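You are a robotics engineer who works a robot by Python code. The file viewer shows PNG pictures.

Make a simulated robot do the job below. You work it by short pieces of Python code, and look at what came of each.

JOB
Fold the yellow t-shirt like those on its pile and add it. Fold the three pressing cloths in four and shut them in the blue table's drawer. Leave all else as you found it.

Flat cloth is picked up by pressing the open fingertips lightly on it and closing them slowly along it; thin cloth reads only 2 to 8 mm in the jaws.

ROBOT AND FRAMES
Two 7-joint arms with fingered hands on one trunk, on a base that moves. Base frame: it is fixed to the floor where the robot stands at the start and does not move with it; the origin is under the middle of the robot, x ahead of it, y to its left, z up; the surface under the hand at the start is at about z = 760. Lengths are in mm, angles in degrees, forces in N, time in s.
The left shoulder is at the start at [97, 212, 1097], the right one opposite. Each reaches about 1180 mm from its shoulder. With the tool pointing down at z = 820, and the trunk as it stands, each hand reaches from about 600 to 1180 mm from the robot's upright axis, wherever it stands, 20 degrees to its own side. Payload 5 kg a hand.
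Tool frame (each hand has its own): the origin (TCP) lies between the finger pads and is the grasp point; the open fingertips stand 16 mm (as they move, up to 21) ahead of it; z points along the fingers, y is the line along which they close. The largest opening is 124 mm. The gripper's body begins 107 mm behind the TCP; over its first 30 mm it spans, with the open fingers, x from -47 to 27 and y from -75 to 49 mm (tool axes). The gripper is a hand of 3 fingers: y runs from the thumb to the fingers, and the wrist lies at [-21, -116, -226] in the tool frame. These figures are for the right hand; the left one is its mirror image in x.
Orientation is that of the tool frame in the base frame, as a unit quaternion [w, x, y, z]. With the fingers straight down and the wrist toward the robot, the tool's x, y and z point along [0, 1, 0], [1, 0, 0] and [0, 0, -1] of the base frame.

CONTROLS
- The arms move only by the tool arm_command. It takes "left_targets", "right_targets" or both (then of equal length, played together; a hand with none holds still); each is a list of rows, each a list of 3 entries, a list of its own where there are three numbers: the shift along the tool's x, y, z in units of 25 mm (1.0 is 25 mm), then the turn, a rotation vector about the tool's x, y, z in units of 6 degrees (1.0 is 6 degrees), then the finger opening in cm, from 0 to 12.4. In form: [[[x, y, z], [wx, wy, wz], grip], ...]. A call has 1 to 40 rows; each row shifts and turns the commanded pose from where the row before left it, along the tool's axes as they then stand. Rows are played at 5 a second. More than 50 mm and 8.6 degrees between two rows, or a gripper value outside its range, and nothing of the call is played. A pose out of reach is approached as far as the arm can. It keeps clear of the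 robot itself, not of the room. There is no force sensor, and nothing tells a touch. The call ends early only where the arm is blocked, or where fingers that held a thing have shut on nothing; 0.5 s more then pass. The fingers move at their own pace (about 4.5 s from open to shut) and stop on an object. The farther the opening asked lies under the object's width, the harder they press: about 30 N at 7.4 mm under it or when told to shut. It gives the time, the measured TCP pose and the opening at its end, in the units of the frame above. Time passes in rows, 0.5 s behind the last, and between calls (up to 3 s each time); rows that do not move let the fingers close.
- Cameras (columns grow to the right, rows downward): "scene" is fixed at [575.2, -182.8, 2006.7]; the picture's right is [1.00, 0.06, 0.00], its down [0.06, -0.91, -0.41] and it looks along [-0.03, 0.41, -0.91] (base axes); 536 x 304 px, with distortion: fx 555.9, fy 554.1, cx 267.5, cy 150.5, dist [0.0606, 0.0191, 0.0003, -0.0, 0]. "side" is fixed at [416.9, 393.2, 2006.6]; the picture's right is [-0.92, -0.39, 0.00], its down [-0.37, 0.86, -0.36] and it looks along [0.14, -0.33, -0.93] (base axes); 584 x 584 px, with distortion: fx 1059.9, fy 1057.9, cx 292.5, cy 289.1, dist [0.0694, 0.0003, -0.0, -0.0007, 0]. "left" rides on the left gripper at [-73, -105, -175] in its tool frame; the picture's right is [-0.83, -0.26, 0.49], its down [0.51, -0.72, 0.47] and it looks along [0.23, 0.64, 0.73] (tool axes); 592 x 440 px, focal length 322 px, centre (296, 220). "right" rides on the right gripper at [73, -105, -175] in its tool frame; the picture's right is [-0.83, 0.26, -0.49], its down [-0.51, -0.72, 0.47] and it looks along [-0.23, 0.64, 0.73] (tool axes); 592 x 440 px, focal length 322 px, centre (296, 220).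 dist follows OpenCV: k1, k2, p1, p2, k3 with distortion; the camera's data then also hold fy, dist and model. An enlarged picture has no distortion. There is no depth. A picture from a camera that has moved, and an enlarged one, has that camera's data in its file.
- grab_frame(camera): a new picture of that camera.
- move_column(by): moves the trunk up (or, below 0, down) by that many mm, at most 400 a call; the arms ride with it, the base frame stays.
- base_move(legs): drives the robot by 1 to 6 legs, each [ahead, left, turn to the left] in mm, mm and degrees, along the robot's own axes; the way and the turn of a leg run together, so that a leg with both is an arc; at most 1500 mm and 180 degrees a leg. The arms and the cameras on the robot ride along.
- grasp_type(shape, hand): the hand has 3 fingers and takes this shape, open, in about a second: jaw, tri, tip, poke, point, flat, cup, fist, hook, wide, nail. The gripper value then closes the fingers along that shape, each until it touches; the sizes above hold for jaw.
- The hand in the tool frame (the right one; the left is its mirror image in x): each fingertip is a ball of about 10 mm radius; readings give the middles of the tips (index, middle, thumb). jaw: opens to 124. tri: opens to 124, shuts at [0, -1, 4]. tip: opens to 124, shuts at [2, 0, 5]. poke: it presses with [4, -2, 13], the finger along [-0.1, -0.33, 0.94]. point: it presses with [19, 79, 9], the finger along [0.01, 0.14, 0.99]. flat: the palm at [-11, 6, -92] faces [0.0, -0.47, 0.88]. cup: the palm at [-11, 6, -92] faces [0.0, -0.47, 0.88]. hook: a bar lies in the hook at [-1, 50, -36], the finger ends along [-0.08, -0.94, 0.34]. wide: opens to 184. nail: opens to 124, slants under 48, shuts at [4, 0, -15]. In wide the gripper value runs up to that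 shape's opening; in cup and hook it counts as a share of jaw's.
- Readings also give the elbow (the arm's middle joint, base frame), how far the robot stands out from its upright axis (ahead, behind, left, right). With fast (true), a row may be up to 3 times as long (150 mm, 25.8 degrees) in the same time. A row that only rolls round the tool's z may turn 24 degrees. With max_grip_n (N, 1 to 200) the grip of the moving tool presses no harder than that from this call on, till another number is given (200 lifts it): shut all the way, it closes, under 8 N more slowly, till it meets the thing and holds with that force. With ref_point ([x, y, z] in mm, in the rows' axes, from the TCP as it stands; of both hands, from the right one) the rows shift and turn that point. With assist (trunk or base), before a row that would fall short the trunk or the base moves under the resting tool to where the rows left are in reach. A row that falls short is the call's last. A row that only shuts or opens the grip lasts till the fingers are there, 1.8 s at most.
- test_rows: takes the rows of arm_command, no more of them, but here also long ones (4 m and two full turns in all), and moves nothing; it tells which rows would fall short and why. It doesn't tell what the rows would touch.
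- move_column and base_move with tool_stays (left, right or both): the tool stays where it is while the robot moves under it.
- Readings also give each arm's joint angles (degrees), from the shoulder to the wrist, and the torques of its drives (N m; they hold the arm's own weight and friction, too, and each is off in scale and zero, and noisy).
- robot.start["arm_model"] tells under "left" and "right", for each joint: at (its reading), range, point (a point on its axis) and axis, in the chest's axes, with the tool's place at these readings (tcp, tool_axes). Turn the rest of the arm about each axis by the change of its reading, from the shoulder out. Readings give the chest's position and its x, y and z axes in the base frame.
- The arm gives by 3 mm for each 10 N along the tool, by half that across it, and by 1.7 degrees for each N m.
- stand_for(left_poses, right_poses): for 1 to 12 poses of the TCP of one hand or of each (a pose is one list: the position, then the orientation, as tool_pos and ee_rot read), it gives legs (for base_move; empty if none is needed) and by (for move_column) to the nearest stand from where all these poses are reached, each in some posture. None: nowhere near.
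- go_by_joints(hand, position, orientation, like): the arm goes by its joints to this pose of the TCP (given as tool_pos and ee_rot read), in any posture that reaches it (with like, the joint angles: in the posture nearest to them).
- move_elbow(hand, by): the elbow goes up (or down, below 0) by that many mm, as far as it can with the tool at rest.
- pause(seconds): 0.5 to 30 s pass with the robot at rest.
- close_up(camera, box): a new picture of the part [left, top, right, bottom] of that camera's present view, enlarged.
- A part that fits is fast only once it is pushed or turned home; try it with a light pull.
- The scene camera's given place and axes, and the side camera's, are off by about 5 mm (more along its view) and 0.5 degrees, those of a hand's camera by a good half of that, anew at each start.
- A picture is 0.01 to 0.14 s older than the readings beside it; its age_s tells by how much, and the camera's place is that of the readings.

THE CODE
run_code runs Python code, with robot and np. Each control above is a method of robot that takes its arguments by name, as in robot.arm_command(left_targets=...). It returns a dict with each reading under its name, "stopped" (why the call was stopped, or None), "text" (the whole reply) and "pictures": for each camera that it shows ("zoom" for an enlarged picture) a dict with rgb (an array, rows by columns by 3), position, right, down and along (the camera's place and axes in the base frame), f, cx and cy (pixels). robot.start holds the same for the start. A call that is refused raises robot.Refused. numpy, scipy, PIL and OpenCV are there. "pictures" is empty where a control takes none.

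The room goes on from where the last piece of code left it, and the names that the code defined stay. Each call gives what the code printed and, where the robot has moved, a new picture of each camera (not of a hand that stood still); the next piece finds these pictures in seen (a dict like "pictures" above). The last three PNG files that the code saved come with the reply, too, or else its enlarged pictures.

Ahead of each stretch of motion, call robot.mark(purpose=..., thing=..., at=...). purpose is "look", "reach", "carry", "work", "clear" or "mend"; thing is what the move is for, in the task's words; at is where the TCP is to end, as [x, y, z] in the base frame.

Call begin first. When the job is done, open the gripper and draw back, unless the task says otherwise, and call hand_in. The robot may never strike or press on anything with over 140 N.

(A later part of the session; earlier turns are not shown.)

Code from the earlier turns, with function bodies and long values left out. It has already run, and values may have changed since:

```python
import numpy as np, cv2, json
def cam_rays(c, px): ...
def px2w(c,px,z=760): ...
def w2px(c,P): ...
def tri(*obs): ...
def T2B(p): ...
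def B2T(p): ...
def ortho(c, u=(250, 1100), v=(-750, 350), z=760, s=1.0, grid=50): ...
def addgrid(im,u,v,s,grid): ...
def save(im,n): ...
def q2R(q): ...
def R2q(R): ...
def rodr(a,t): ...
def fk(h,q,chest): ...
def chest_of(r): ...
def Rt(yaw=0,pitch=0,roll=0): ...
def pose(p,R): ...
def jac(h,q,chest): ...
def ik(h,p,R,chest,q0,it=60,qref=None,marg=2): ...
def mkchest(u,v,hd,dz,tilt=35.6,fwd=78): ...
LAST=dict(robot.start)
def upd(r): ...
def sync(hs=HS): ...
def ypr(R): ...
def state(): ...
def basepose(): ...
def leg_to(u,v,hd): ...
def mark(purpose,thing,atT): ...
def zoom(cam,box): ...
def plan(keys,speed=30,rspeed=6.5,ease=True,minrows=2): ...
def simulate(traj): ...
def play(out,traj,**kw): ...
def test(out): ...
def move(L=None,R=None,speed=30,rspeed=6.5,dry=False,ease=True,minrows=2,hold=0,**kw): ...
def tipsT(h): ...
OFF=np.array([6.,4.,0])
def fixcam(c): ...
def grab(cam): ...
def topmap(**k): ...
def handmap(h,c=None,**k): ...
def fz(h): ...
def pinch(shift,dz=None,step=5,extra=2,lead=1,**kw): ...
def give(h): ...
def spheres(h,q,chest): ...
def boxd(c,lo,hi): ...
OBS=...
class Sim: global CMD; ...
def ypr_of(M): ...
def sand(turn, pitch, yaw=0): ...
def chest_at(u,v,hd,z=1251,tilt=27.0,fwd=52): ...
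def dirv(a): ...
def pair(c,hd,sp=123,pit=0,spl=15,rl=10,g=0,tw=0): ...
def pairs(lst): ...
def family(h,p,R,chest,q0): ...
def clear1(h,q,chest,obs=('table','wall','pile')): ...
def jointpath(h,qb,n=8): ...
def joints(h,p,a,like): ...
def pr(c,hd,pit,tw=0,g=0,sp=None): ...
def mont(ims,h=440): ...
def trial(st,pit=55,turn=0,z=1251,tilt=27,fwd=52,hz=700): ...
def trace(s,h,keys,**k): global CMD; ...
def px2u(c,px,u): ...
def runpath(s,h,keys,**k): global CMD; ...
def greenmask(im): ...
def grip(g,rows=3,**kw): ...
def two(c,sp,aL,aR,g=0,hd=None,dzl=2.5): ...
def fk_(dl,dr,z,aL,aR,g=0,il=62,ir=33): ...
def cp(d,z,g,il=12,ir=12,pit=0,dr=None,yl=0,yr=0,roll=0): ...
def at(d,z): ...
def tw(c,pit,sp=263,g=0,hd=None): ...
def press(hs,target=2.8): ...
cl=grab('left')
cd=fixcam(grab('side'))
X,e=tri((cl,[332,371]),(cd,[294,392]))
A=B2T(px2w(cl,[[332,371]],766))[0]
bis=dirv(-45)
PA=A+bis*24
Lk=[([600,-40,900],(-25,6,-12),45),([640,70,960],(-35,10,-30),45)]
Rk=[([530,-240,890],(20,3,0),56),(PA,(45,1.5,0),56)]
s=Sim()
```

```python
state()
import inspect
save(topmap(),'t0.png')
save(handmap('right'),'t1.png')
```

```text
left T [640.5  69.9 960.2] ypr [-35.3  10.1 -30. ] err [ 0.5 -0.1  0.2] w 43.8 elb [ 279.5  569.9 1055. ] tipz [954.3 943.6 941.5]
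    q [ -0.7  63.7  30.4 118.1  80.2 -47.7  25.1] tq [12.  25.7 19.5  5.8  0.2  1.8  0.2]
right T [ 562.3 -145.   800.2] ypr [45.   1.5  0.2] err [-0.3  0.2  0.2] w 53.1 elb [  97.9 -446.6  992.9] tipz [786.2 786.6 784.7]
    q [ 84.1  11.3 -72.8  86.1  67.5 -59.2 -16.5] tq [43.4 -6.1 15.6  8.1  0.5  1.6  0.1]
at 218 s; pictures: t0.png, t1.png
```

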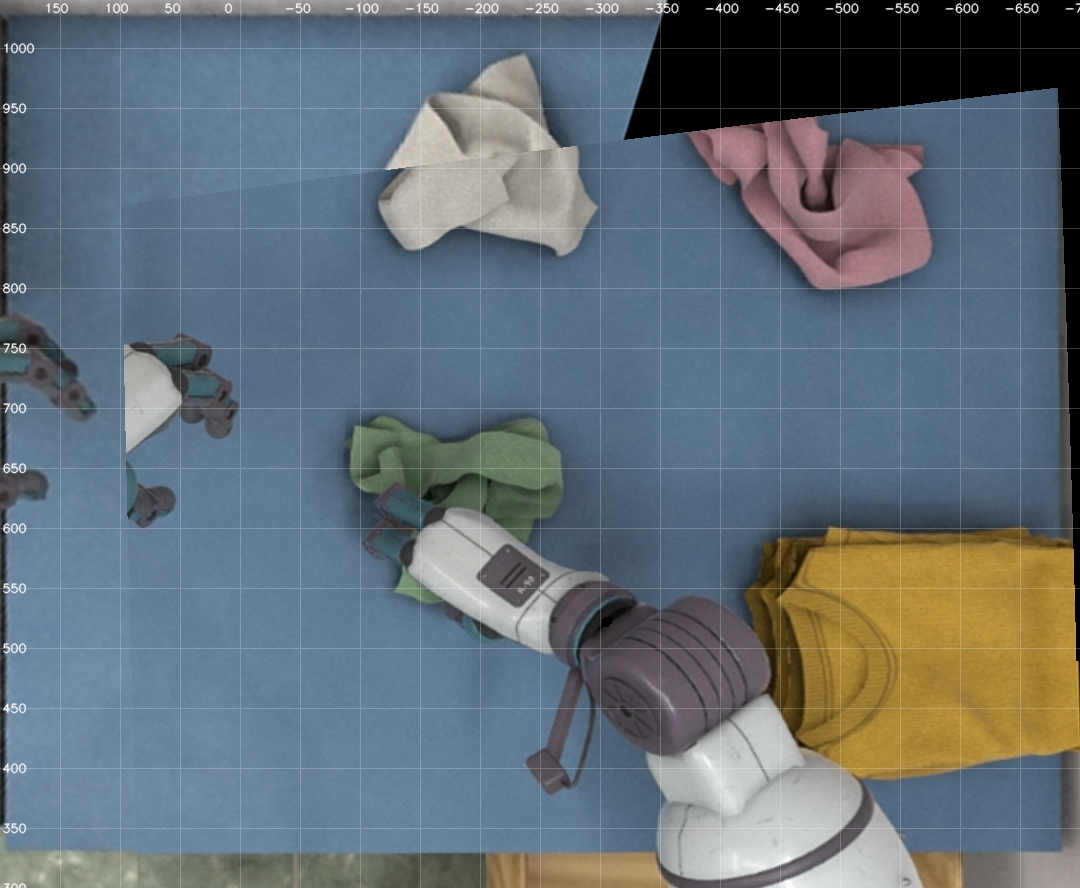

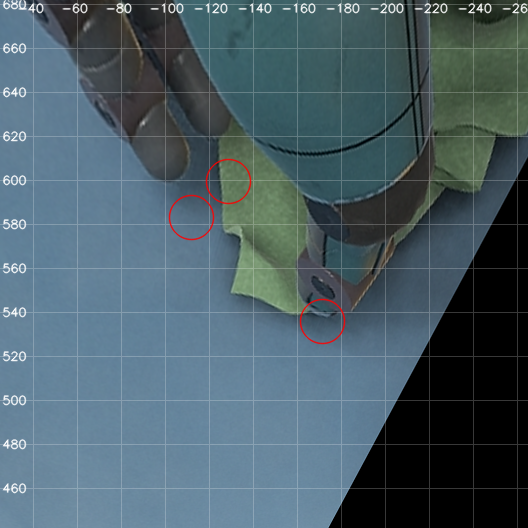

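```python
import dis
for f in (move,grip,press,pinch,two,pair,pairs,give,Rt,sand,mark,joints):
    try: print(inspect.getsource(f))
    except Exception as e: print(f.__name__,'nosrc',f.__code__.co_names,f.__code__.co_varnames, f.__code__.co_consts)
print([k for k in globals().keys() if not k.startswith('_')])
c=grab('right'); save(c['rgb'],'r.png')
c=grab('left'); save(c['rgb'],'l.png')
c=grab('scene'); save(c['rgb'],'s.png')
```

```text
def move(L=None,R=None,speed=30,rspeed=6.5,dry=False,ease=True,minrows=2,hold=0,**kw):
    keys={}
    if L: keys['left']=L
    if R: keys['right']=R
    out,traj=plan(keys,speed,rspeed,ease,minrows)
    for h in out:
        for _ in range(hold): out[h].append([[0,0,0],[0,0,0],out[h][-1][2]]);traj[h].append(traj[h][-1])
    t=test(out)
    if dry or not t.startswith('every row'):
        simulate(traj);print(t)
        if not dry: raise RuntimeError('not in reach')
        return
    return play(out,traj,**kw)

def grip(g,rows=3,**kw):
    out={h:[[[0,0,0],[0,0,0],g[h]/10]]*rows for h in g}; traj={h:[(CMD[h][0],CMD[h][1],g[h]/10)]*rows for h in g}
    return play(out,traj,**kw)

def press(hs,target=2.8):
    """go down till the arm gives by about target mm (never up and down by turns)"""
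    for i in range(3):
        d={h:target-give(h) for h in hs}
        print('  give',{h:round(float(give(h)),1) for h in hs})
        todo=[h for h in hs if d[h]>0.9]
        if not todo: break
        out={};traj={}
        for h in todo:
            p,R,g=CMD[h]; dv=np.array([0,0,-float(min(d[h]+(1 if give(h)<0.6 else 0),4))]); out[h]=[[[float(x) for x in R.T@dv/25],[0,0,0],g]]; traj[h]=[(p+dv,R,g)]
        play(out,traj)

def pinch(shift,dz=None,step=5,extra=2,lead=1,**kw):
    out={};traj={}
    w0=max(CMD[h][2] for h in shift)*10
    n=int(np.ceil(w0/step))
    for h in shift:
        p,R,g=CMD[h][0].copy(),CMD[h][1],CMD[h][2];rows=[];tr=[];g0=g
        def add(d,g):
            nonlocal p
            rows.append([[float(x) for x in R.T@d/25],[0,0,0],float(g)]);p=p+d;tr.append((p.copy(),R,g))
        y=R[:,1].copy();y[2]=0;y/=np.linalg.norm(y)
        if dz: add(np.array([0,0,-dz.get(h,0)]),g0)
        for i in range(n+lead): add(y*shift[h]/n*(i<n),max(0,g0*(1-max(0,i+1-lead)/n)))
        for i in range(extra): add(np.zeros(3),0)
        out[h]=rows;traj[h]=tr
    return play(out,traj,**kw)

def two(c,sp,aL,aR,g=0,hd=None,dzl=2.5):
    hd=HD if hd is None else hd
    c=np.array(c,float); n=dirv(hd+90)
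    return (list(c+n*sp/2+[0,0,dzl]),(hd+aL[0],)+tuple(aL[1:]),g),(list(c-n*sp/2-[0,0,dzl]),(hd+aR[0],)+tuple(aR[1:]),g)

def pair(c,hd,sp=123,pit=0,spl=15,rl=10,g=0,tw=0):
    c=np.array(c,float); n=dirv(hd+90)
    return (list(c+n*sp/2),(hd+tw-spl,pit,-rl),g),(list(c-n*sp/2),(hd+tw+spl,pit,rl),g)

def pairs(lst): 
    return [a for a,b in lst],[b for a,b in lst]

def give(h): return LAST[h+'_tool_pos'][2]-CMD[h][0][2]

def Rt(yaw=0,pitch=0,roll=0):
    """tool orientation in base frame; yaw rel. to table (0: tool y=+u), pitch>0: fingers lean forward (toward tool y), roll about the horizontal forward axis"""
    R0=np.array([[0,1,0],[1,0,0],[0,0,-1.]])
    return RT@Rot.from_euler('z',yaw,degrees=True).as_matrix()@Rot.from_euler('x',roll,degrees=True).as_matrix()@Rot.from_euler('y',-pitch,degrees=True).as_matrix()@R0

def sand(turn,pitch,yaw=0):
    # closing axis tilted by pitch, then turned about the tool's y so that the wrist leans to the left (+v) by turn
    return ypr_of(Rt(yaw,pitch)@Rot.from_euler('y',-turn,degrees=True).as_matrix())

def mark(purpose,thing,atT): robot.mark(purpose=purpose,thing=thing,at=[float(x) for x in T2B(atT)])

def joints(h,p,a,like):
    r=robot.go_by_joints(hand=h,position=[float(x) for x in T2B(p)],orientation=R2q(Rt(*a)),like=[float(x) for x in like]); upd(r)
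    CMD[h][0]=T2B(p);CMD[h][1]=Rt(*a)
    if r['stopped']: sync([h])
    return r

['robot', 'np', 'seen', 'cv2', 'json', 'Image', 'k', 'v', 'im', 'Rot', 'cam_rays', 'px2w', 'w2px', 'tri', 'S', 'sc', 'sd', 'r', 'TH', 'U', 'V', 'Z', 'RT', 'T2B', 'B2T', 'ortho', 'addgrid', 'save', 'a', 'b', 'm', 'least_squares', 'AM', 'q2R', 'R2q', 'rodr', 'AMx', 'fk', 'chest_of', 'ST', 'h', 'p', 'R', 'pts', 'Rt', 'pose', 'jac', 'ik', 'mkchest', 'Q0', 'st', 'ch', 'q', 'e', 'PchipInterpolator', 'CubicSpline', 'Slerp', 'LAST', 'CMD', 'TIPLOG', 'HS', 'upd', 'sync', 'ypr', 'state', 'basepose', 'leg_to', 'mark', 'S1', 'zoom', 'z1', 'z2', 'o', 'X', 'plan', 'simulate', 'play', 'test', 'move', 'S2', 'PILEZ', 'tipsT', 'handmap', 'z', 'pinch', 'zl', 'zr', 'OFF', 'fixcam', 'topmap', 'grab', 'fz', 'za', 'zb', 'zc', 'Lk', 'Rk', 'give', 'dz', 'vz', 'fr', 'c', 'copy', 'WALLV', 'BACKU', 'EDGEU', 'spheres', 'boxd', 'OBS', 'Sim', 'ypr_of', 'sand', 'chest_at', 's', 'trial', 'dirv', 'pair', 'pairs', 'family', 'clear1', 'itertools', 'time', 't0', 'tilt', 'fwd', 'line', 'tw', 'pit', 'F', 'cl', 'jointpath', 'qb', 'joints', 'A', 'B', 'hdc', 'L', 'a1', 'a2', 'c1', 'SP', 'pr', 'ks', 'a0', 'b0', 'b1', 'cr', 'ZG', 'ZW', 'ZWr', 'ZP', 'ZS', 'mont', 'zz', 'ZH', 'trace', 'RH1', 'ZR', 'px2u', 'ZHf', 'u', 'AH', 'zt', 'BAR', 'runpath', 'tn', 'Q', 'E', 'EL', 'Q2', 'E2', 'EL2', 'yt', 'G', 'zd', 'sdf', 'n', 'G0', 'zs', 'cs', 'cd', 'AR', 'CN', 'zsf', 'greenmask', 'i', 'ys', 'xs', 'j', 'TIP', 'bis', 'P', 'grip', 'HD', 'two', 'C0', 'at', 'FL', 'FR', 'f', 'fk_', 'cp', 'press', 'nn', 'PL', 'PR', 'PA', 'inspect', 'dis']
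at 218 s; pictures: r.png, l.png, s.png
```

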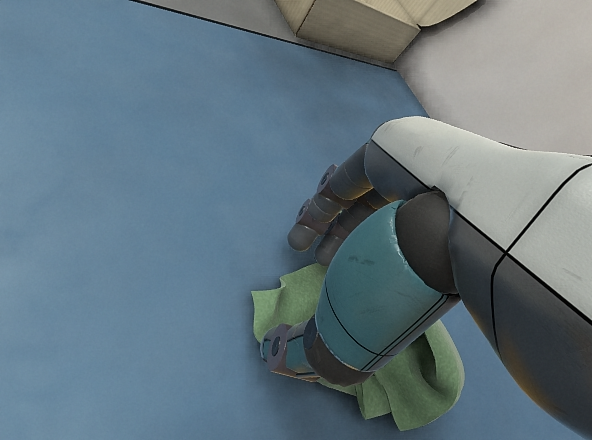

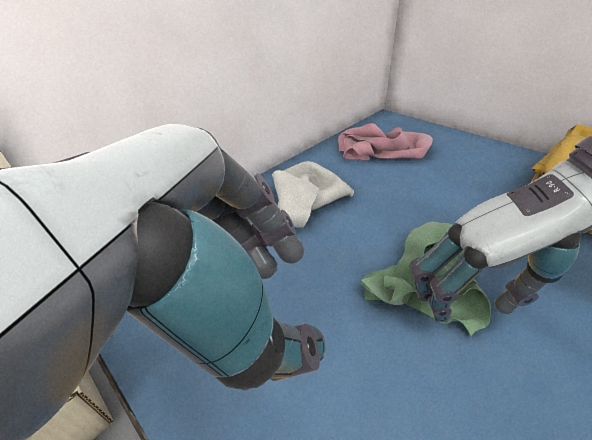

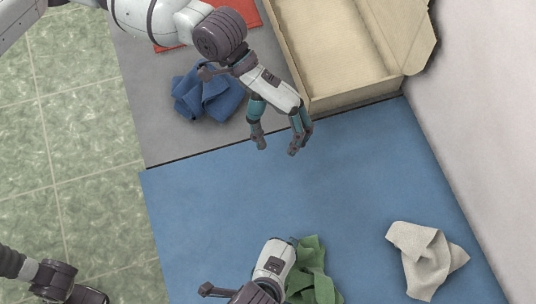

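```python
print(OBS,OFF)
z=zoom('left',[340,190,560,355]); save(z['rgb'],'zl.png')
z=zoom('right',[200,230,420,395]); save(z['rgb'],'zr.png')
```

```text
{'table': ([329, -690, 600], [1030, 1200, 762]), 'wall': ([-3000, -2000, 0], [3000, -690, 3000]), 'back': ([1030, -2000, 0], [3000, 2000, 3000]), 'pile': ([400, -680, 760], [600, -412, 845]), 'box': ([770, 195, 760], [1030, 560, 850]), 'bluecloth': ([440, 250, 760], [640, 430, 820]), 'drawer': ([72, -636, 630], [329, -228, 729])} [6. 4. 0.]
at 218 s; pictures: zl.png, zr.png
```

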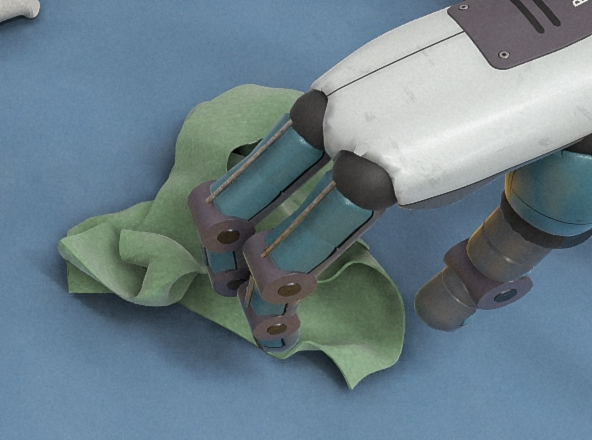

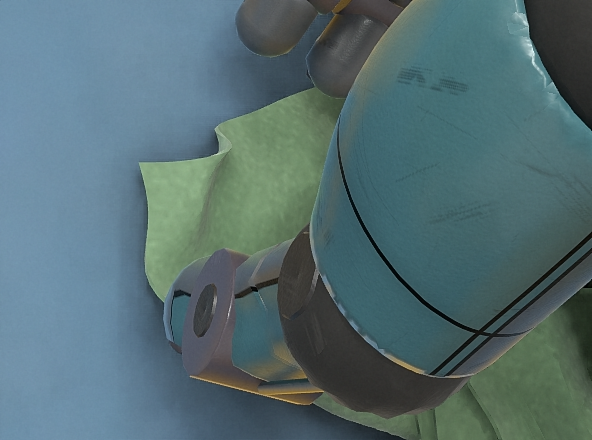

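```python
mark('reach','green pressing cloth',(562,-145,773))
move(R=[((562,-145,773),(45,1.5,0),56)],speed=14)
state(); print(give('right'))
save(mont([fz('right'),zoom('left',[340,210,560,375])['rgb']]),'a.png')
```

```text
left T [640.   70.  960.2] ypr [-35.1  10.  -30. ] err [0.  0.  0.2] w 43.8 elb [ 279.5  569.9 1055. ] tipz [954.2 943.6 941.6]
    q [ -0.8  63.7  30.5 118.1  80.1 -47.8  25.2] tq [12.7 26.4 18.8  5.6  0.2  1.9  0.3]
right T [ 561.2 -145.1  773.8] ypr [44.9  1.5  0.2] err [-0.8 -0.1  0.8] w 53.4 elb [  92.9 -440.6  981.1] tipz [759.8 760.2 758.3]
    q [ 82.5  11.1 -73.3  84.6  66.7 -57.6 -17.9] tq [42.7 -6.7 13.6  8.1  0.5  1.2  0.2]
0.7999999999999545
at 219 s; pictures: scene, right, side, a.png
```

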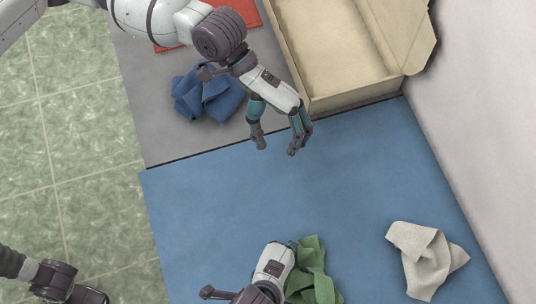

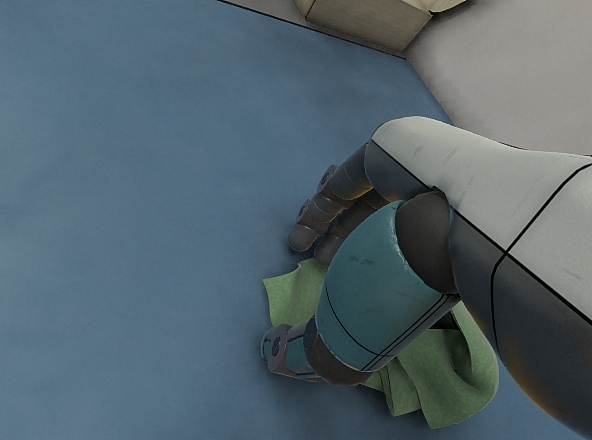

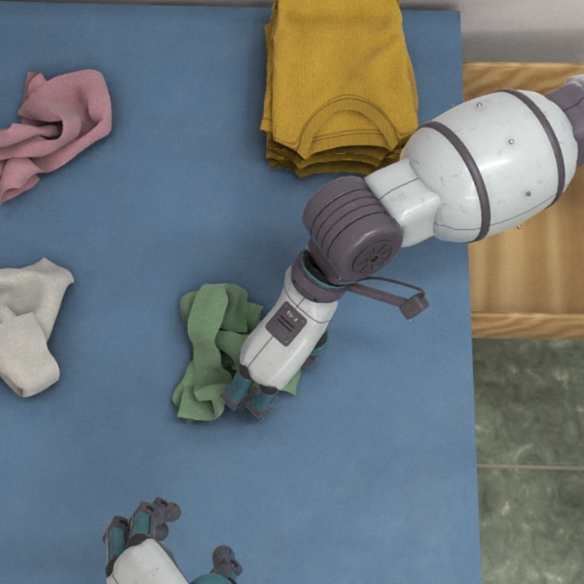

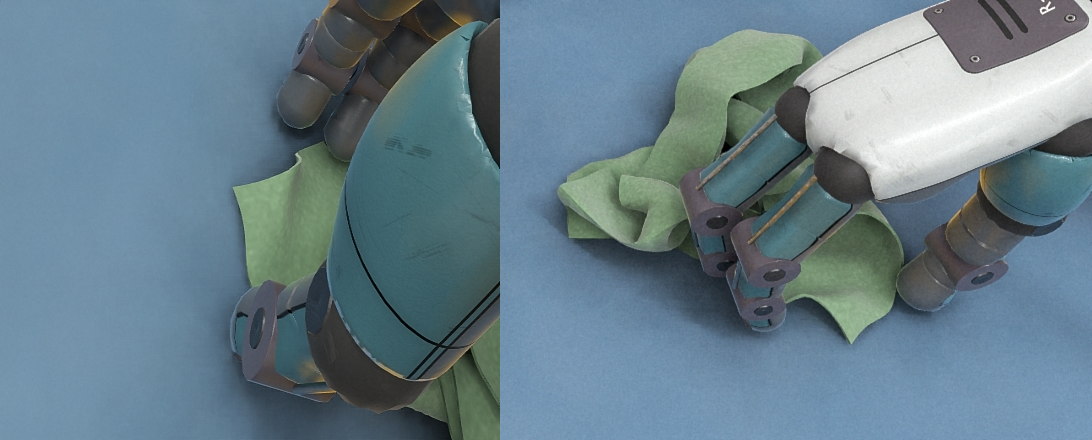

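```python
r=pinch({'right':0},dz={'right':1.2},step=7,lead=0,max_grip_n=18)
state()
save(mont([fz('right'),zoom('left',[340,210,560,375])['rgb']]),'a.png')
```

```text
left T [640.2  70.1 960. ] ypr [-35.1  10.  -30. ] err [0.2 0.1 0. ] w 43.8 elb [ 279.5  569.9 1055. ] tipz [954.  943.4 941.4]
    q [ -0.8  63.7  30.5 118.1  80.1 -47.8  25.2] tq [12.8 25.7 19.   4.9  0.2  1.9  0.2]
right T [ 561.3 -144.9  772.1] ypr [44.9  1.5  0.1] err [-0.7  0.1  0.3] w 10.8 elb [  92.7 -440.5  979.9] tipz [759.3 759.7 763. ]
    q [ 82.4  11.1 -73.3  84.5  66.6 -57.4 -18. ] tq [43.4 -5.7 14.5  7.7  0.6  1.4  0.2]
at 222 s; pictures: scene, right, side, a.png
```

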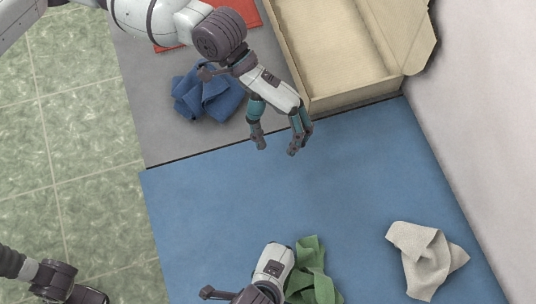

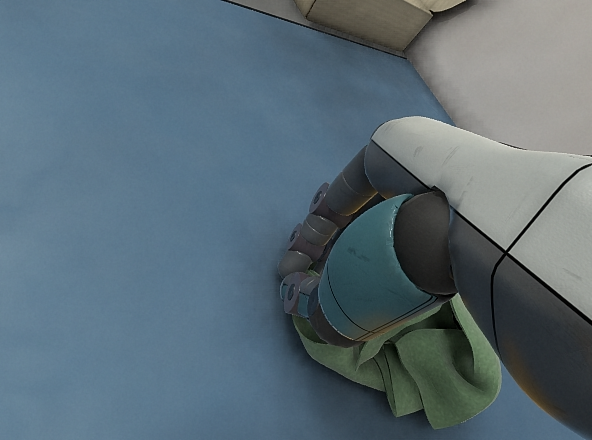

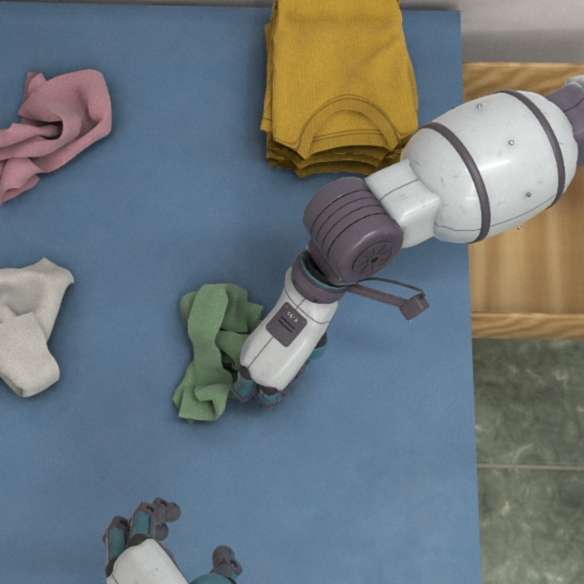

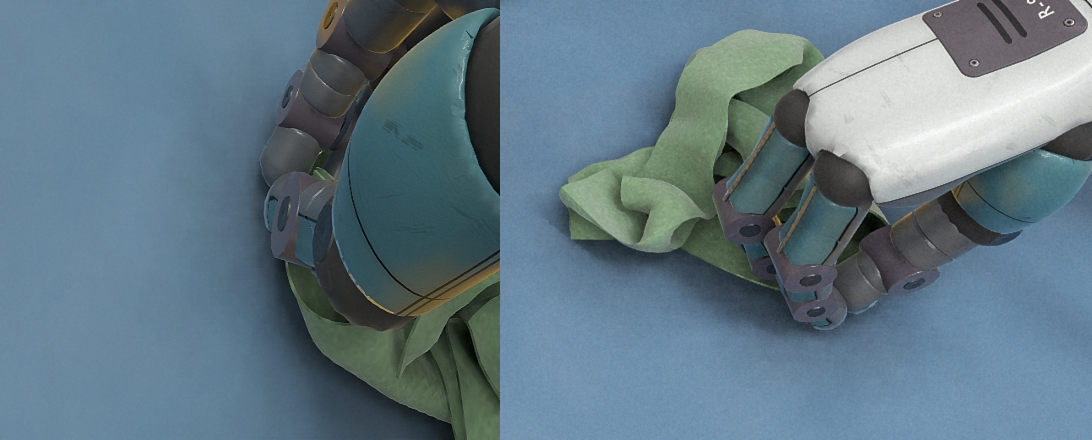

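```python
s=Sim(); K=[((566,-150,830),(43,3,2),0),((590,-175,1000),(35,15,12),0),((600,-200,1200),(20,30,25),0)]
s.move(R=K)
mark('work','green pressing cloth',(600,-200,1200))
move(R=K,speed=[18,35,40]); state()
save(mont([grab('left')['rgb'],grab('right')['rgb']]),'a.png')
```

```text
16 rows | 
     right err 0.2 lim (np.float64(34.0), 2) q [ 93.  16. -48. 100.  68. -56.  27.] elb [  91. -503. 1072.]
left T [640.2  70.1 960. ] ypr [-35.1  10.  -30. ] err [0.2 0.1 0. ] w 43.8 elb [ 279.5  569.9 1055. ] tipz [954.  943.4 941.4]
    q [ -0.8  63.7  30.4 118.1  80.1 -47.7  25.2] tq [12.2 26.9 19.9  6.5  0.1  1.8  0.2]
right T [ 599.6 -199.5 1200.5] ypr [19.9 29.9 24.8] err [-0.4  0.5  0.5] w 7.8 elb [  91.6 -502.4 1072. ] tipz [1195.1 1185.8 1190.2]
    q [ 92.5  16.2 -48.3  99.7  67.7 -56.3  27.2] tq [45.9 -2.  14.3  5.   0.3  2.3  0.1]
at 226 s; pictures: scene, right, side, a.png
```

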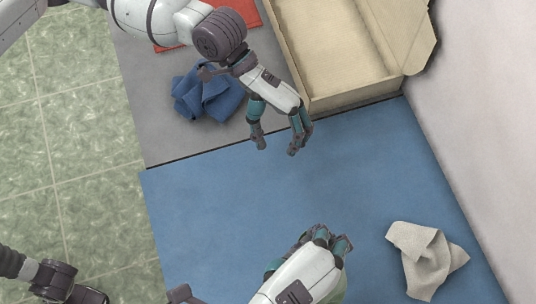

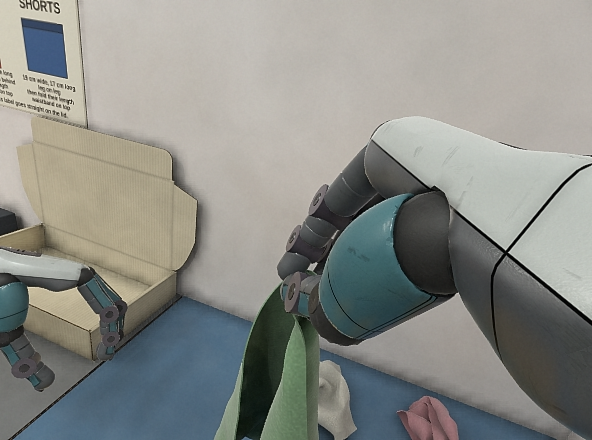

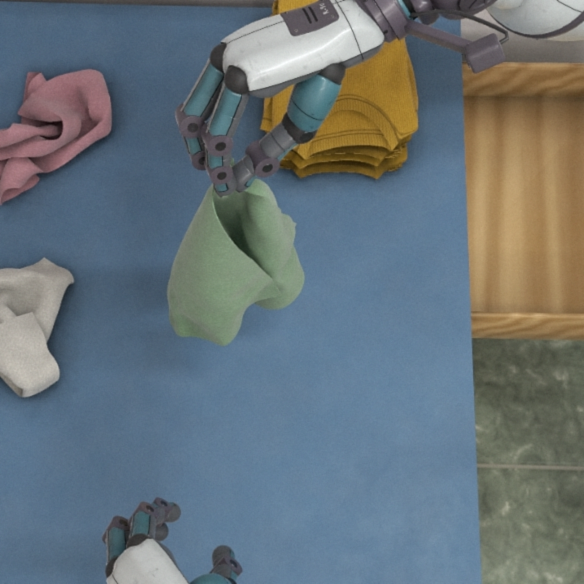

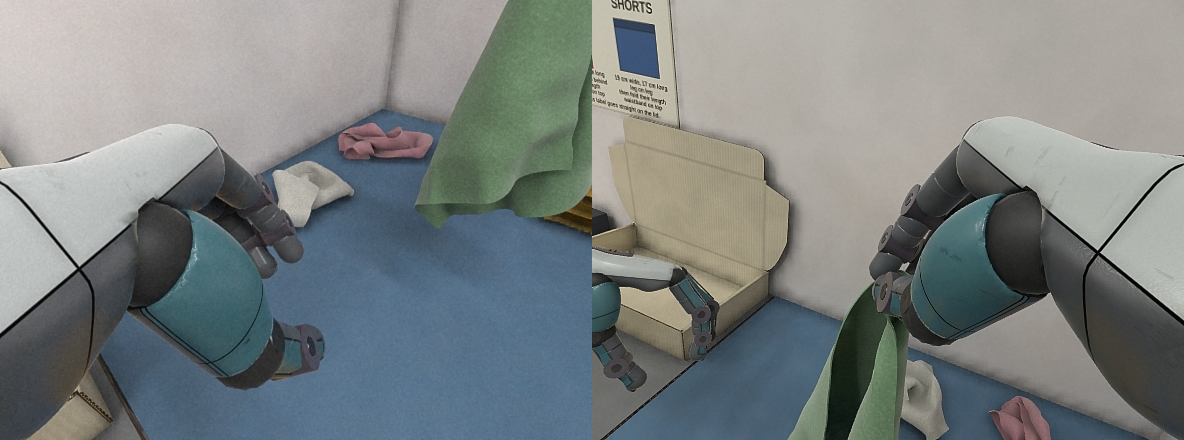

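```python
zl=zoom('left',[372,40,592,260]); zs=fixcam(zoom('side',[130,160,340,370])); zr=zoom('right',[180,240,400,440]); zc=fixcam(zoom('scene',[270,210,400,304]))
save(mont([zl['rgb'],zs['rgb']],600),'a.png'); save(mont([zr['rgb'],zc['rgb']],500),'b.png')
print(zl['rgb'].shape,zs['rgb'].shape,zr['rgb'].shape,zc['rgb'].shape)
```

```text
(440, 592, 3) (584, 584, 3) (440, 592, 3) (306, 536, 3)
at 231 s; pictures: a.png, b.png
```

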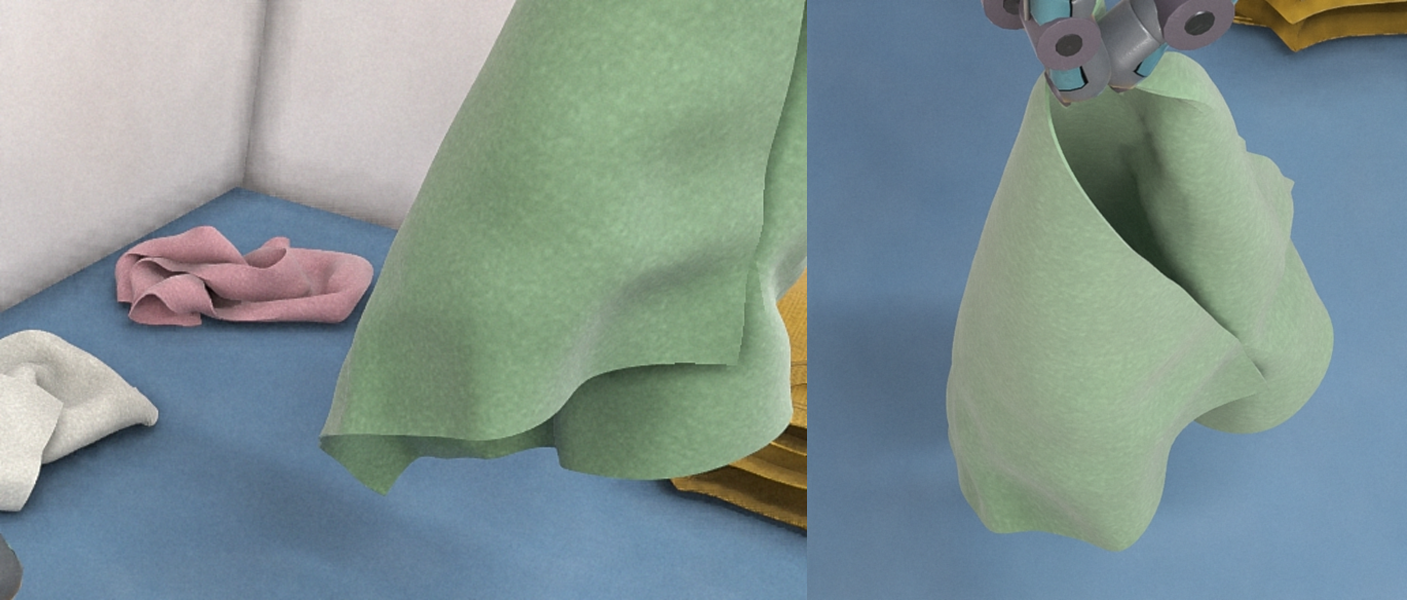

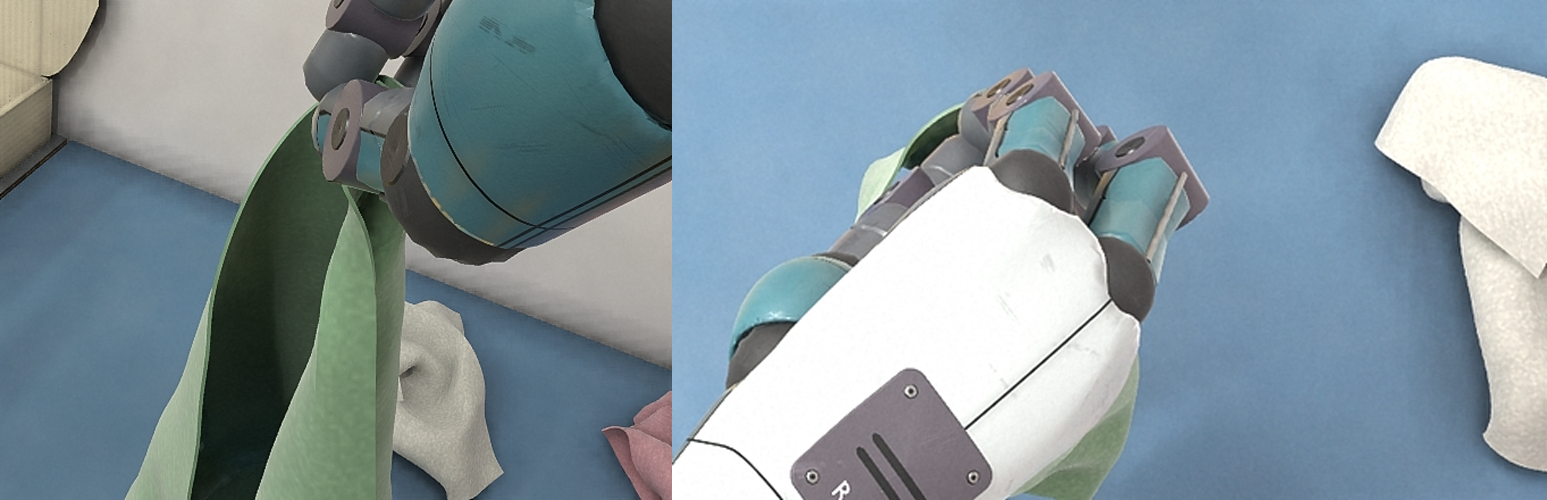

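```python
kl=440/600; ks_=584/600
def PLp(x,y): return (x*kl,y*kl)
def PSp(x,y): return ((x-807)*ks_,y*ks_)
X,e=tri((zl,PLp(738,364)),(zs,PSp(1265,379))); print(B2T(X),e)
def curve_tri(cA,ptsA,cB,polyB):
    # for each pixel in A, nearest ray match along a polyline in B
    polyB=np.array(polyB,float); dense=np.vstack([np.linspace(polyB[i],polyB[i+1],30) for i in range(len(polyB)-1)])
    out=[]
    for p in ptsA:
        best=min(((tri((cA,p),(cB,q))) for q in dense),key=lambda t:sum(t[1])+1e-3*0)
        out.append((B2T(best[0]),best[1]))
    return out
# side edge (goes up to the held corner)
for o in curve_tri(zl,[PLp(744,300),PLp(758,240),PLp(766,170),PLp(785,80)],zs,[PSp(*p) for p in [(1265,379),(1243,345),(1200,305),(1165,275),(1130,242),(1090,195),(1062,150),(1047,100)]]): print('up',o)
# bottom edge
for o in curve_tri(zl,[PLp(690,363),PLp(640,366),PLp(600,374),PLp(570,395),PLp(540,425),PLp(480,440),PLp(400,436),PLp(320,437)],zs,[PSp(*p) for p in [(1265,379),(1250,395),(1220,407),(1195,420),(1175,440),(1165,480),(1150,525),(1125,550),(1060,535),(995,532),(970,505)]]): print('bot',o)
```

```text
[ 548.9 -180.1  966.9] [2.6, 2.6]
up (array([ 553.1, -173.8,  990.3]), [0.1, 0.1])
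up (array([ 557.3, -173.7, 1008.7]), [0.1, 0.1])
up (array([ 563.7, -173.6, 1028.2]), [0.1, 0.1])
up (array([ 569.2, -169.8, 1052.6]), [0.0, 0.0])
bot (array([ 557.7, -173.7,  965.6]), [0.1, 0.1])
bot (array([ 569.8, -169.4,  961.6]), [0.1, 0.1])
bot (array([ 579. , -164.7,  956.9]), [0.0, 0.0])
bot (array([ 584.5, -162.4,  946.9]), [0.0, 0.0])
bot (array([ 587.7, -151.2,  938.4]), [0.0, 0.0])
bot (array([ 598.6, -124.3,  941.5]), [0.0, 0.0])
bot (array([ 626.3, -130.8,  926. ]), [0.1, 0.1])
bot (array([ 665.2, -152.3,  894.4]), [0.0, 0.0])
at 231 s; pictures: none, as the robot has not moved
```

```python
print('scene',B2T(grab('scene')['position']),'side',B2T(grab('side')['position']))
for aR in [(-55,20,35),(-70,15,35),(-85,10,35),(-70,25,25)]:
    s=Sim(); s.move(R=[((600,-200,1200),aR,0)],name=str(aR))
for aL in [(45,0,-70),(30,0,-70),(15,0,-70),(0,0,-70),(30,0,-85)]:
    s=Sim(); s.move(R=[((600,-200,1200),(-70,15,35),0)],L=[((570,-60,1010),aL,35)],name=str(aL))
    d=dirv(aL[0]-90); s.move(L=[((605,-155,990),aL,30)])
```

```text
scene [ 466.8 -382.5 2006.7] side [ 532.7  211.2 2006.6]
(-55, 20, 35) 14 rows | 
     right err 0.2 lim (np.float64(7.0), 6) q [  94.    1.  -57.  109.    4. -108.   97.] elb [ 183. -403. 1071.]
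(-70, 15, 35) 16 rows | 
     right err 0.3 lim (np.float64(3.0), 6) q [ 116.    5.  -77.  104.   30. -112.  130.] elb [ 190. -447. 1246.]
(-85, 10, 35) 19 rows | 
     right err 0.1 lim (np.float64(2.0), 6) q [ 128.    2.  -87.   98.   48. -112.  148.] elb [ 198. -421. 1335.]
(-70, 25, 25) 16 rows | 
     right err 0.3 lim (np.float64(2.0), 6) q [ 131.    0.  -92.   98.   43. -113.  134.] elb [ 202. -406. 1356.]
(45, 0, -70) 16 rows | 
     left err 16.2 lim (np.float64(2.0), 4) q [ 22.  14.  -2. 142. -28. -75. 111.] elb [131. 279. 777.]
     right err 0.3 lim (np.float64(3.0), 6) q [ 116.    5.  -77.  104.   30. -112.  130.] elb [ 190. -447. 1246.]
 5 rows | 
     left err 0.3 lim (np.float64(3.0), 4) q [ 31.   9.  -9. 131. -36. -74. 113.] elb [162. 198. 773.]
(30, 0, -70) 16 rows | 
     left err 13.0 lim (np.float64(2.0), 4) q [ 18.  18.   8. 142.  -5. -64. 101.] elb [129. 329. 790.]
     right err 0.3 lim (np.float64(3.0), 6) q [ 116.    5.  -77.  104.   30. -112.  130.] elb [ 190. -447. 1246.]
 5 rows | 
     left err 0.2 lim (np.float64(2.0), 4) q [ 28.  13.  -2. 133. -14. -64. 101.] elb [163. 240. 776.]
(15, 0, -70) 16 rows | 
     left err 0.2 lim (np.float64(4.0), 4) q [ 15.  26.  15. 140.  19. -55.  92.] elb [153. 392. 819.]
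     right err 0.3 lim (np.float64(3.0), 6) q [ 116.    5.  -77.  104.   30. -112.  130.] elb [ 190. -447. 1246.]
 5 rows | 
     left err 0.2 lim (np.float64(5.0), 4) q [ 27.  21.   4. 131.  10. -56.  91.] elb [195. 300. 795.]
(0, 0, -70) 16 rows | 
     left err 0.1 lim (np.float64(10.0), 4) q [ 12.  37.  18. 134.  44. -45.  80.] elb [195. 462. 874.]
     right err 0.3 lim (np.float64(3.0), 6) q [ 116.    5.  -77.  104.   30. -112.  130.] elb [ 190. -447. 1246.]
 5 rows | l-table:43(elbow,4)
     left err 0.2 lim (np.float64(11.0), 4) q [ 26.  32.   5. 126.  34. -48.  82.] elb [246. 370. 839.]
(30, 0, -85) 16 rows | 
     left err 0.2 lim (np.float64(4.0), 4) q [ 14.   1.  15. 139.   0. -42.  90.] elb [ 20. 237. 768.]
     right err 0.3 lim (np.float64(3.0), 6) q [ 116.    5.  -77.  104.   30. -112.  130.] elb [ 190. -447. 1246.]
 5 rows | 
     left err 0.2 lim (np.float64(6.0), 4) q [ 23.  -6.   9. 129.  -9. -39.  89.] elb [ 44. 144. 765.]
at 232 s; pictures: none, as the robot has not moved
```

```python
for pR,aR in [((680,-230,1220),(-45,20,35)),((680,-230,1220),(-50,15,45)),((700,-260,1220),(-55,15,45)),((700,-260,1220),(-60,10,50)),((700,-260,1220),(-60,25,55))]:
    s=Sim(); s.move(R=[(pR,aR,0)],name=str(aR))
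for aL in [(35,0,-65),(25,0,-65),(15,0,-65)]:
    s=Sim(); s.move(R=[((680,-230,1220),(-50,15,45),0)],L=[((650,-90,1030),aL,35)],name=str(aL))
    s.move(L=[((685,-185,1010),aL,30)])
```

```text
(-45, 20, 35) 12 rows | 
     right err 0.2 lim (np.float64(24.0), 2) q [ 97.   1. -53.  97.  13. -91.  89.] elb [ 186. -414. 1097.]
(-50, 15, 45) 13 rows | 
     right err 0.1 lim (np.float64(24.0), 2) q [ 93.   1. -50.  99.  12. -88.  96.] elb [ 177. -411. 1071.]
(-55, 15, 45) 14 rows | 
     right err 0.1 lim (np.float64(23.0), 2) q [ 94.   0. -50.  94.   9. -88.  98.] elb [ 184. -406. 1078.]
(-60, 10, 50) 15 rows | 
     right err 0.1 lim (np.float64(24.0), 2) q [ 93.   1. -49.  95.  10. -87. 102.] elb [ 180. -405. 1068.]
(-60, 25, 55) 15 rows | 
     right err 0.2 lim (np.float64(18.0), 2) q [ 87.  -5. -50.  96. -14. -89. 106.] elb [ 187. -356. 1024.]
(35, 0, -65) 14 rows | l-table:22(elbow,13)
     left err 0.0 lim (np.float64(9.0), 4) q [ 33.  30.  -1. 134.  -7. -77. 111.] elb [271. 327. 833.]
     right err 0.1 lim (np.float64(24.0), 2) q [ 93.   1. -50.  99.  12. -88.  96.] elb [ 177. -410. 1070.]
 5 rows | l-table:2(elbow,4)
     left err 0.2 lim (np.float64(11.0), 4) q [ 42.  24. -11. 123. -14. -75. 112.] elb [299. 241. 827.]
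(25, 0, -65) 13 rows | l-table:34(elbow,12)
     left err 0.0 lim (np.float64(11.0), 4) q [ 30.  34.   4. 133.   6. -69. 105.] elb [271. 364. 848.]
     right err 0.1 lim (np.float64(24.0), 2) q [ 93.   1. -50.  99.  12. -88.  96.] elb [ 177. -411. 1071.]
 5 rows | l-table:8(elbow,4)
     left err 0.2 lim (np.float64(12.0), 4) q [ 40.  27.  -7. 123.  -1. -68. 106.] elb [304. 274. 836.]
(15, 0, -65) 13 rows | l-table:51(elbow,12)
     left err 0.2 lim (np.float64(13.0), 4) q [ 27.  39.   7. 131.  21. -60.  99.] elb [279. 402. 872.]
     right err 0.1 lim (np.float64(24.0), 2) q [ 93.   1. -50.  99.  12. -88.  96.] elb [ 177. -411. 1071.]
 5 rows | l-table:22(elbow,4), l-bluecloth:58(elbow,4)
     left err 0.2 lim (np.float64(14.0), 4) q [ 39.  32.  -5. 121.  12. -60.  99.] elb [316. 309. 853.]
at 232 s; pictures: none, as the robot has not moved
```

```python
KR=[((690,-240,1280),(-55,12,42),0)]; KL=[((640,-50,1080),(20,0,-55),36)]
s=Sim(); s.move(R=KR,L=KL); s.move(L=[((690,-190,1070),(25,0,-60),30)])
mark('reach','green pressing cloth',(640,-50,1080))
move(L=KL,R=KR,hold=3); state()
save(grab('left')['rgb'],'l.png')
```

```text
14 rows | 
     left err 0.2 lim (np.float64(8.0), 4) q [ 31.  55.   5. 136.  25. -76. 110.] elb [349. 464. 974.]
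     right err 0.1 lim (np.float64(21.0), 6) q [102.  -0. -50.  92.  18. -94.  97.] elb [ 202. -413. 1143.]
 7 rows | l-bluecloth:39(elbow,6)
     left err 0.2 lim (np.float64(9.0), 4) q [ 53.  40. -17. 124.   7. -79. 114.] elb [401. 305. 921.]
left T [ 639.6  -50.5 1080.9] ypr [ 20.2  -0.1 -55.1] err [-0.4 -0.5  0.9] w 36.6 elb [347.4 459.1 968.9] tipz [1074.5 1054.9 1068.9]
    q [ 31.5  54.1   5.4 136.4  25.3 -76.1 109.2] tq [18.9 22.6 15.   4.9 -1.1  1.7  0.1]
right T [ 689.8 -240.5 1280.2] ypr [-54.9  12.1  42.1] err [-0.2 -0.5  0.2] w 7.8 elb [ 201.5 -413.8 1143.9] tipz [1273.9 1258.8 1270.9]
    q [102.2  -0.1 -50.6  92.5  18.3 -93.4  97. ] tq [48.2 -3.2 12.8  5.1 -1.1  1.7  0.1]
at 236 s; pictures: scene, right, left, side, l.png
```

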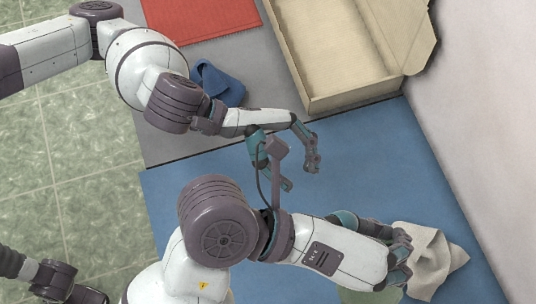

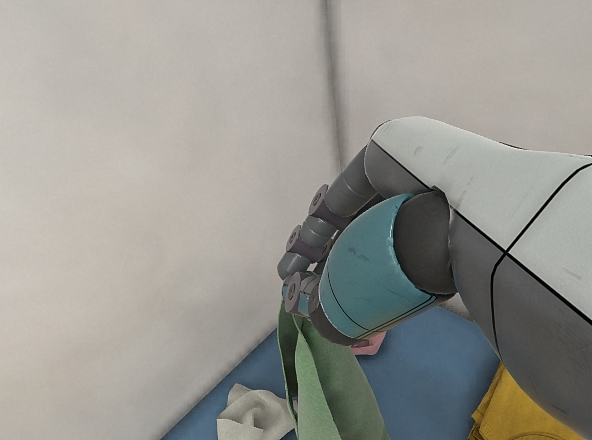

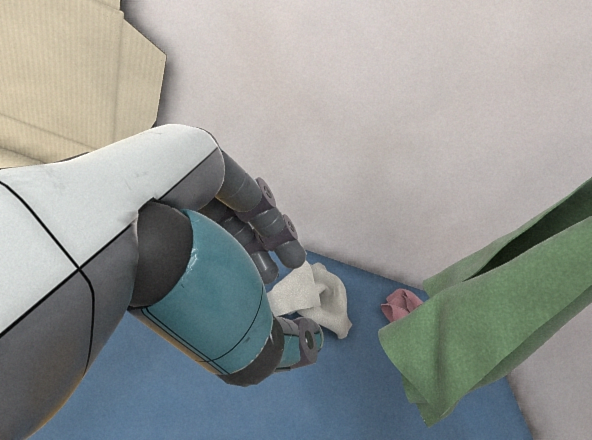

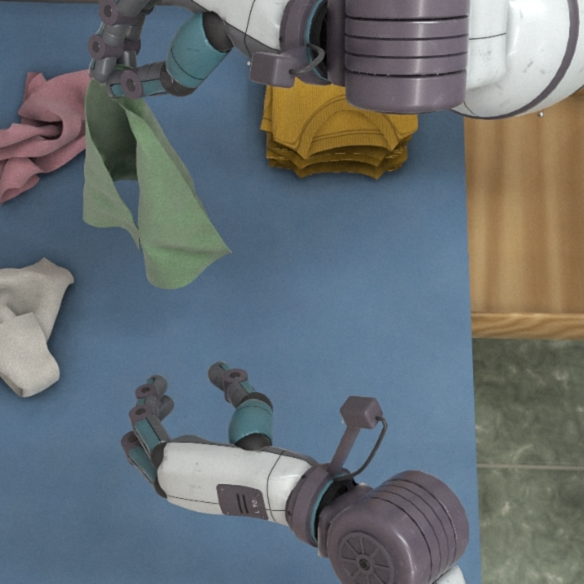

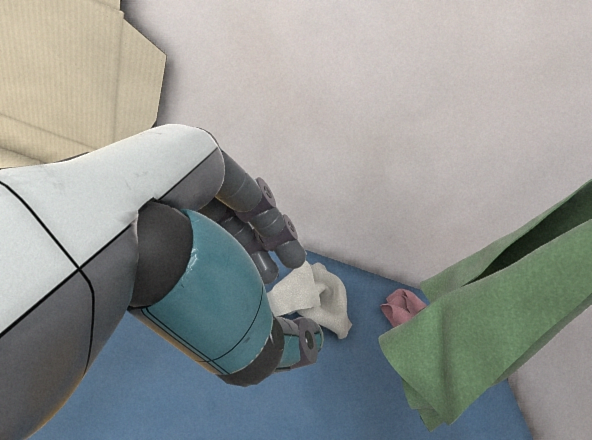

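```python
zl=zoom('left',[330,220,592,440]); zs=fixcam(zoom('side',[50,70,280,300])); zr=zoom('right',[220,280,420,440]); zc=fixcam(zoom('scene',[310,230,440,304]))
save(mont([zl['rgb'],zs['rgb']],600),'a.png'); save(mont([zr['rgb'],zc['rgb']],500),'b.png')
```

```text
at 238 s; pictures: a.png, b.png
```

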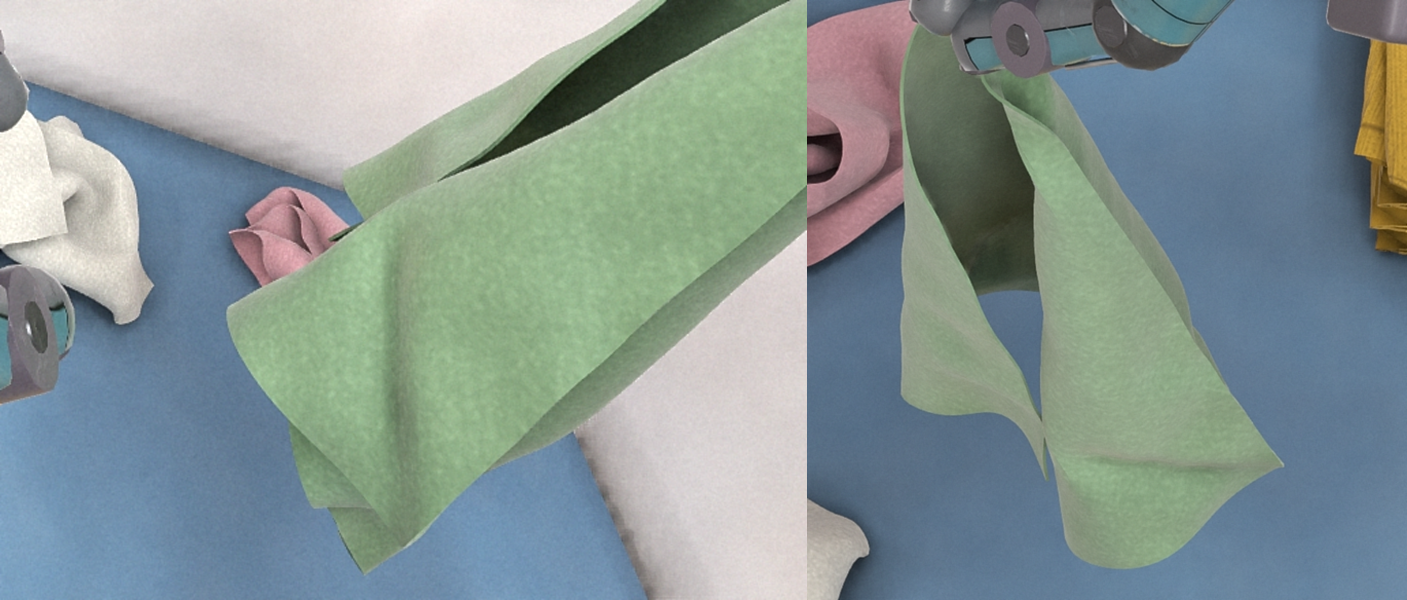

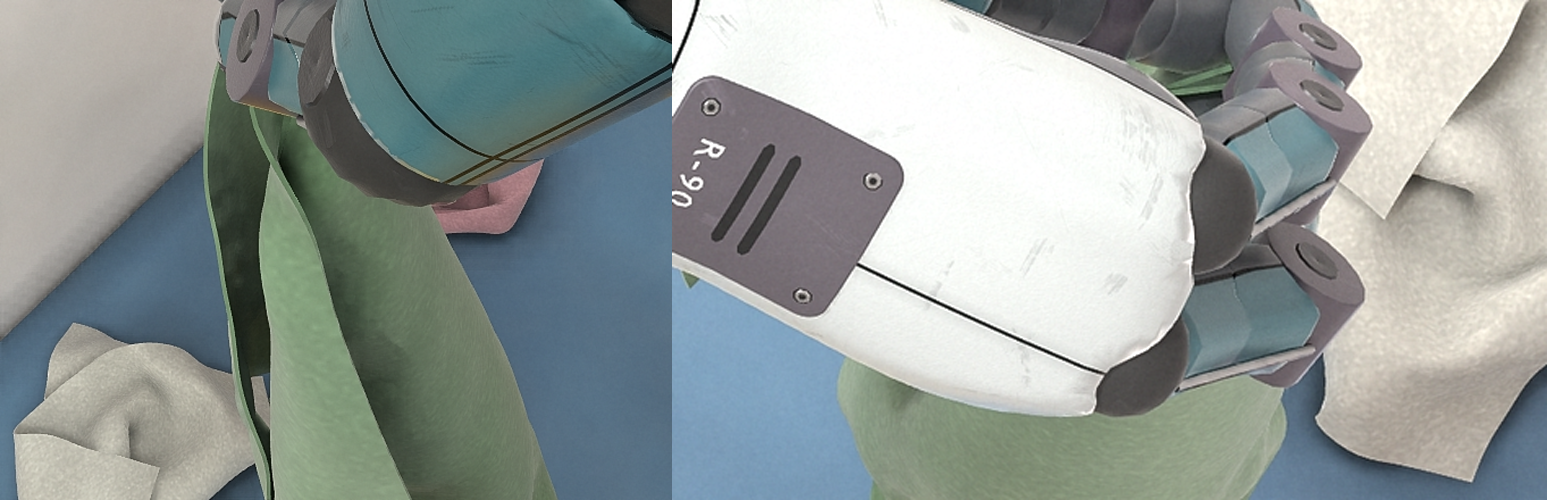

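```python
for n_,a_,b_ in [('B',(332,240),(1047,481)),('D',(405,547),(1283,465))]:
    X,e=tri((zl,PLp(*a_)),(zs,PSp(*b_))); print(n_,B2T(X),e)
for o in curve_tri(zl,[PLp(400,203),PLp(450,176),PLp(500,140),PLp(550,90),PLp(620,35)],zs,[PSp(*p) for p in [(1047,481),(1040,430),(1015,370),(975,290),(935,215),(908,160),(902,90)]]): print('B up',o)
for o in curve_tri(zl,[PLp(362,218),PLp(350,200),PLp(345,178)],zs,[PSp(*p) for p in [(1047,481),(1035,445),(1005,415),(950,414),(905,400)]]): print('B bot',o)
for o in curve_tri(zl,[PLp(360,497),PLp(290,420),PLp(250,368),PLp(228,315)],zs,[PSp(*p) for p in [(1283,465),(1230,503),(1190,545),(1150,565),(1100,567),(1068,545),(1060,500)]]): print('D bot',o)
for o in curve_tri(zl,[PLp(450,505),PLp(520,440),PLp(600,365),PLp(700,280)],zs,[PSp(*p) for p in [(1283,465),(1240,405),(1190,325),(1120,225),(1060,140)]]): print('D up',o)
```

```text
B [ 696.1 -191.3 1040.5] [3.3, 3.3]
D [ 607.9 -207.6 1021.2] [3.0, 3.0]
B up (array([ 703.6, -211. , 1060. ]), [0.1, 0.1])
B up (array([ 710.1, -223.4, 1074. ]), [0.1, 0.1])
B up (array([ 715.8, -231.3, 1092.1]), [0.1, 0.1])
B up (array([ 715.4, -227.2, 1118.2]), [0.1, 0.1])
B up (array([ 722. , -235.2, 1142.5]), [0.1, 0.1])
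B bot (array([ 717. , -218.8, 1034. ]), [0.6, 0.6])
B bot (array([ 698.3, -189.4, 1058.5]), [0.0, 0.0])
B bot (array([ 692.7, -175.1, 1072.4]), [0.0, 0.0])
D bot (array([ 618.7, -200.4, 1017.8]), [0.1, 0.1])
D bot (array([ 638.6, -181.8, 1015.1]), [0.1, 0.1])
D bot (array([ 652.7, -169.3, 1015.3]), [0.0, 0.0])
D bot (array([ 671.2, -165. , 1013.7]), [0.0, 0.0])
D up (array([ 605.5, -192.7, 1055.8]), [2.9, 2.9])
D up (array([ 645. , -258.4, 1032.8]), [2.6, 2.6])
D up (array([ 640.8, -235. , 1085.5]), [2.3, 2.3])
D up (array([ 634.3, -210.7, 1133.7]), [2.7, 2.7])
at 238 s; pictures: none, as the robot has not moved
```

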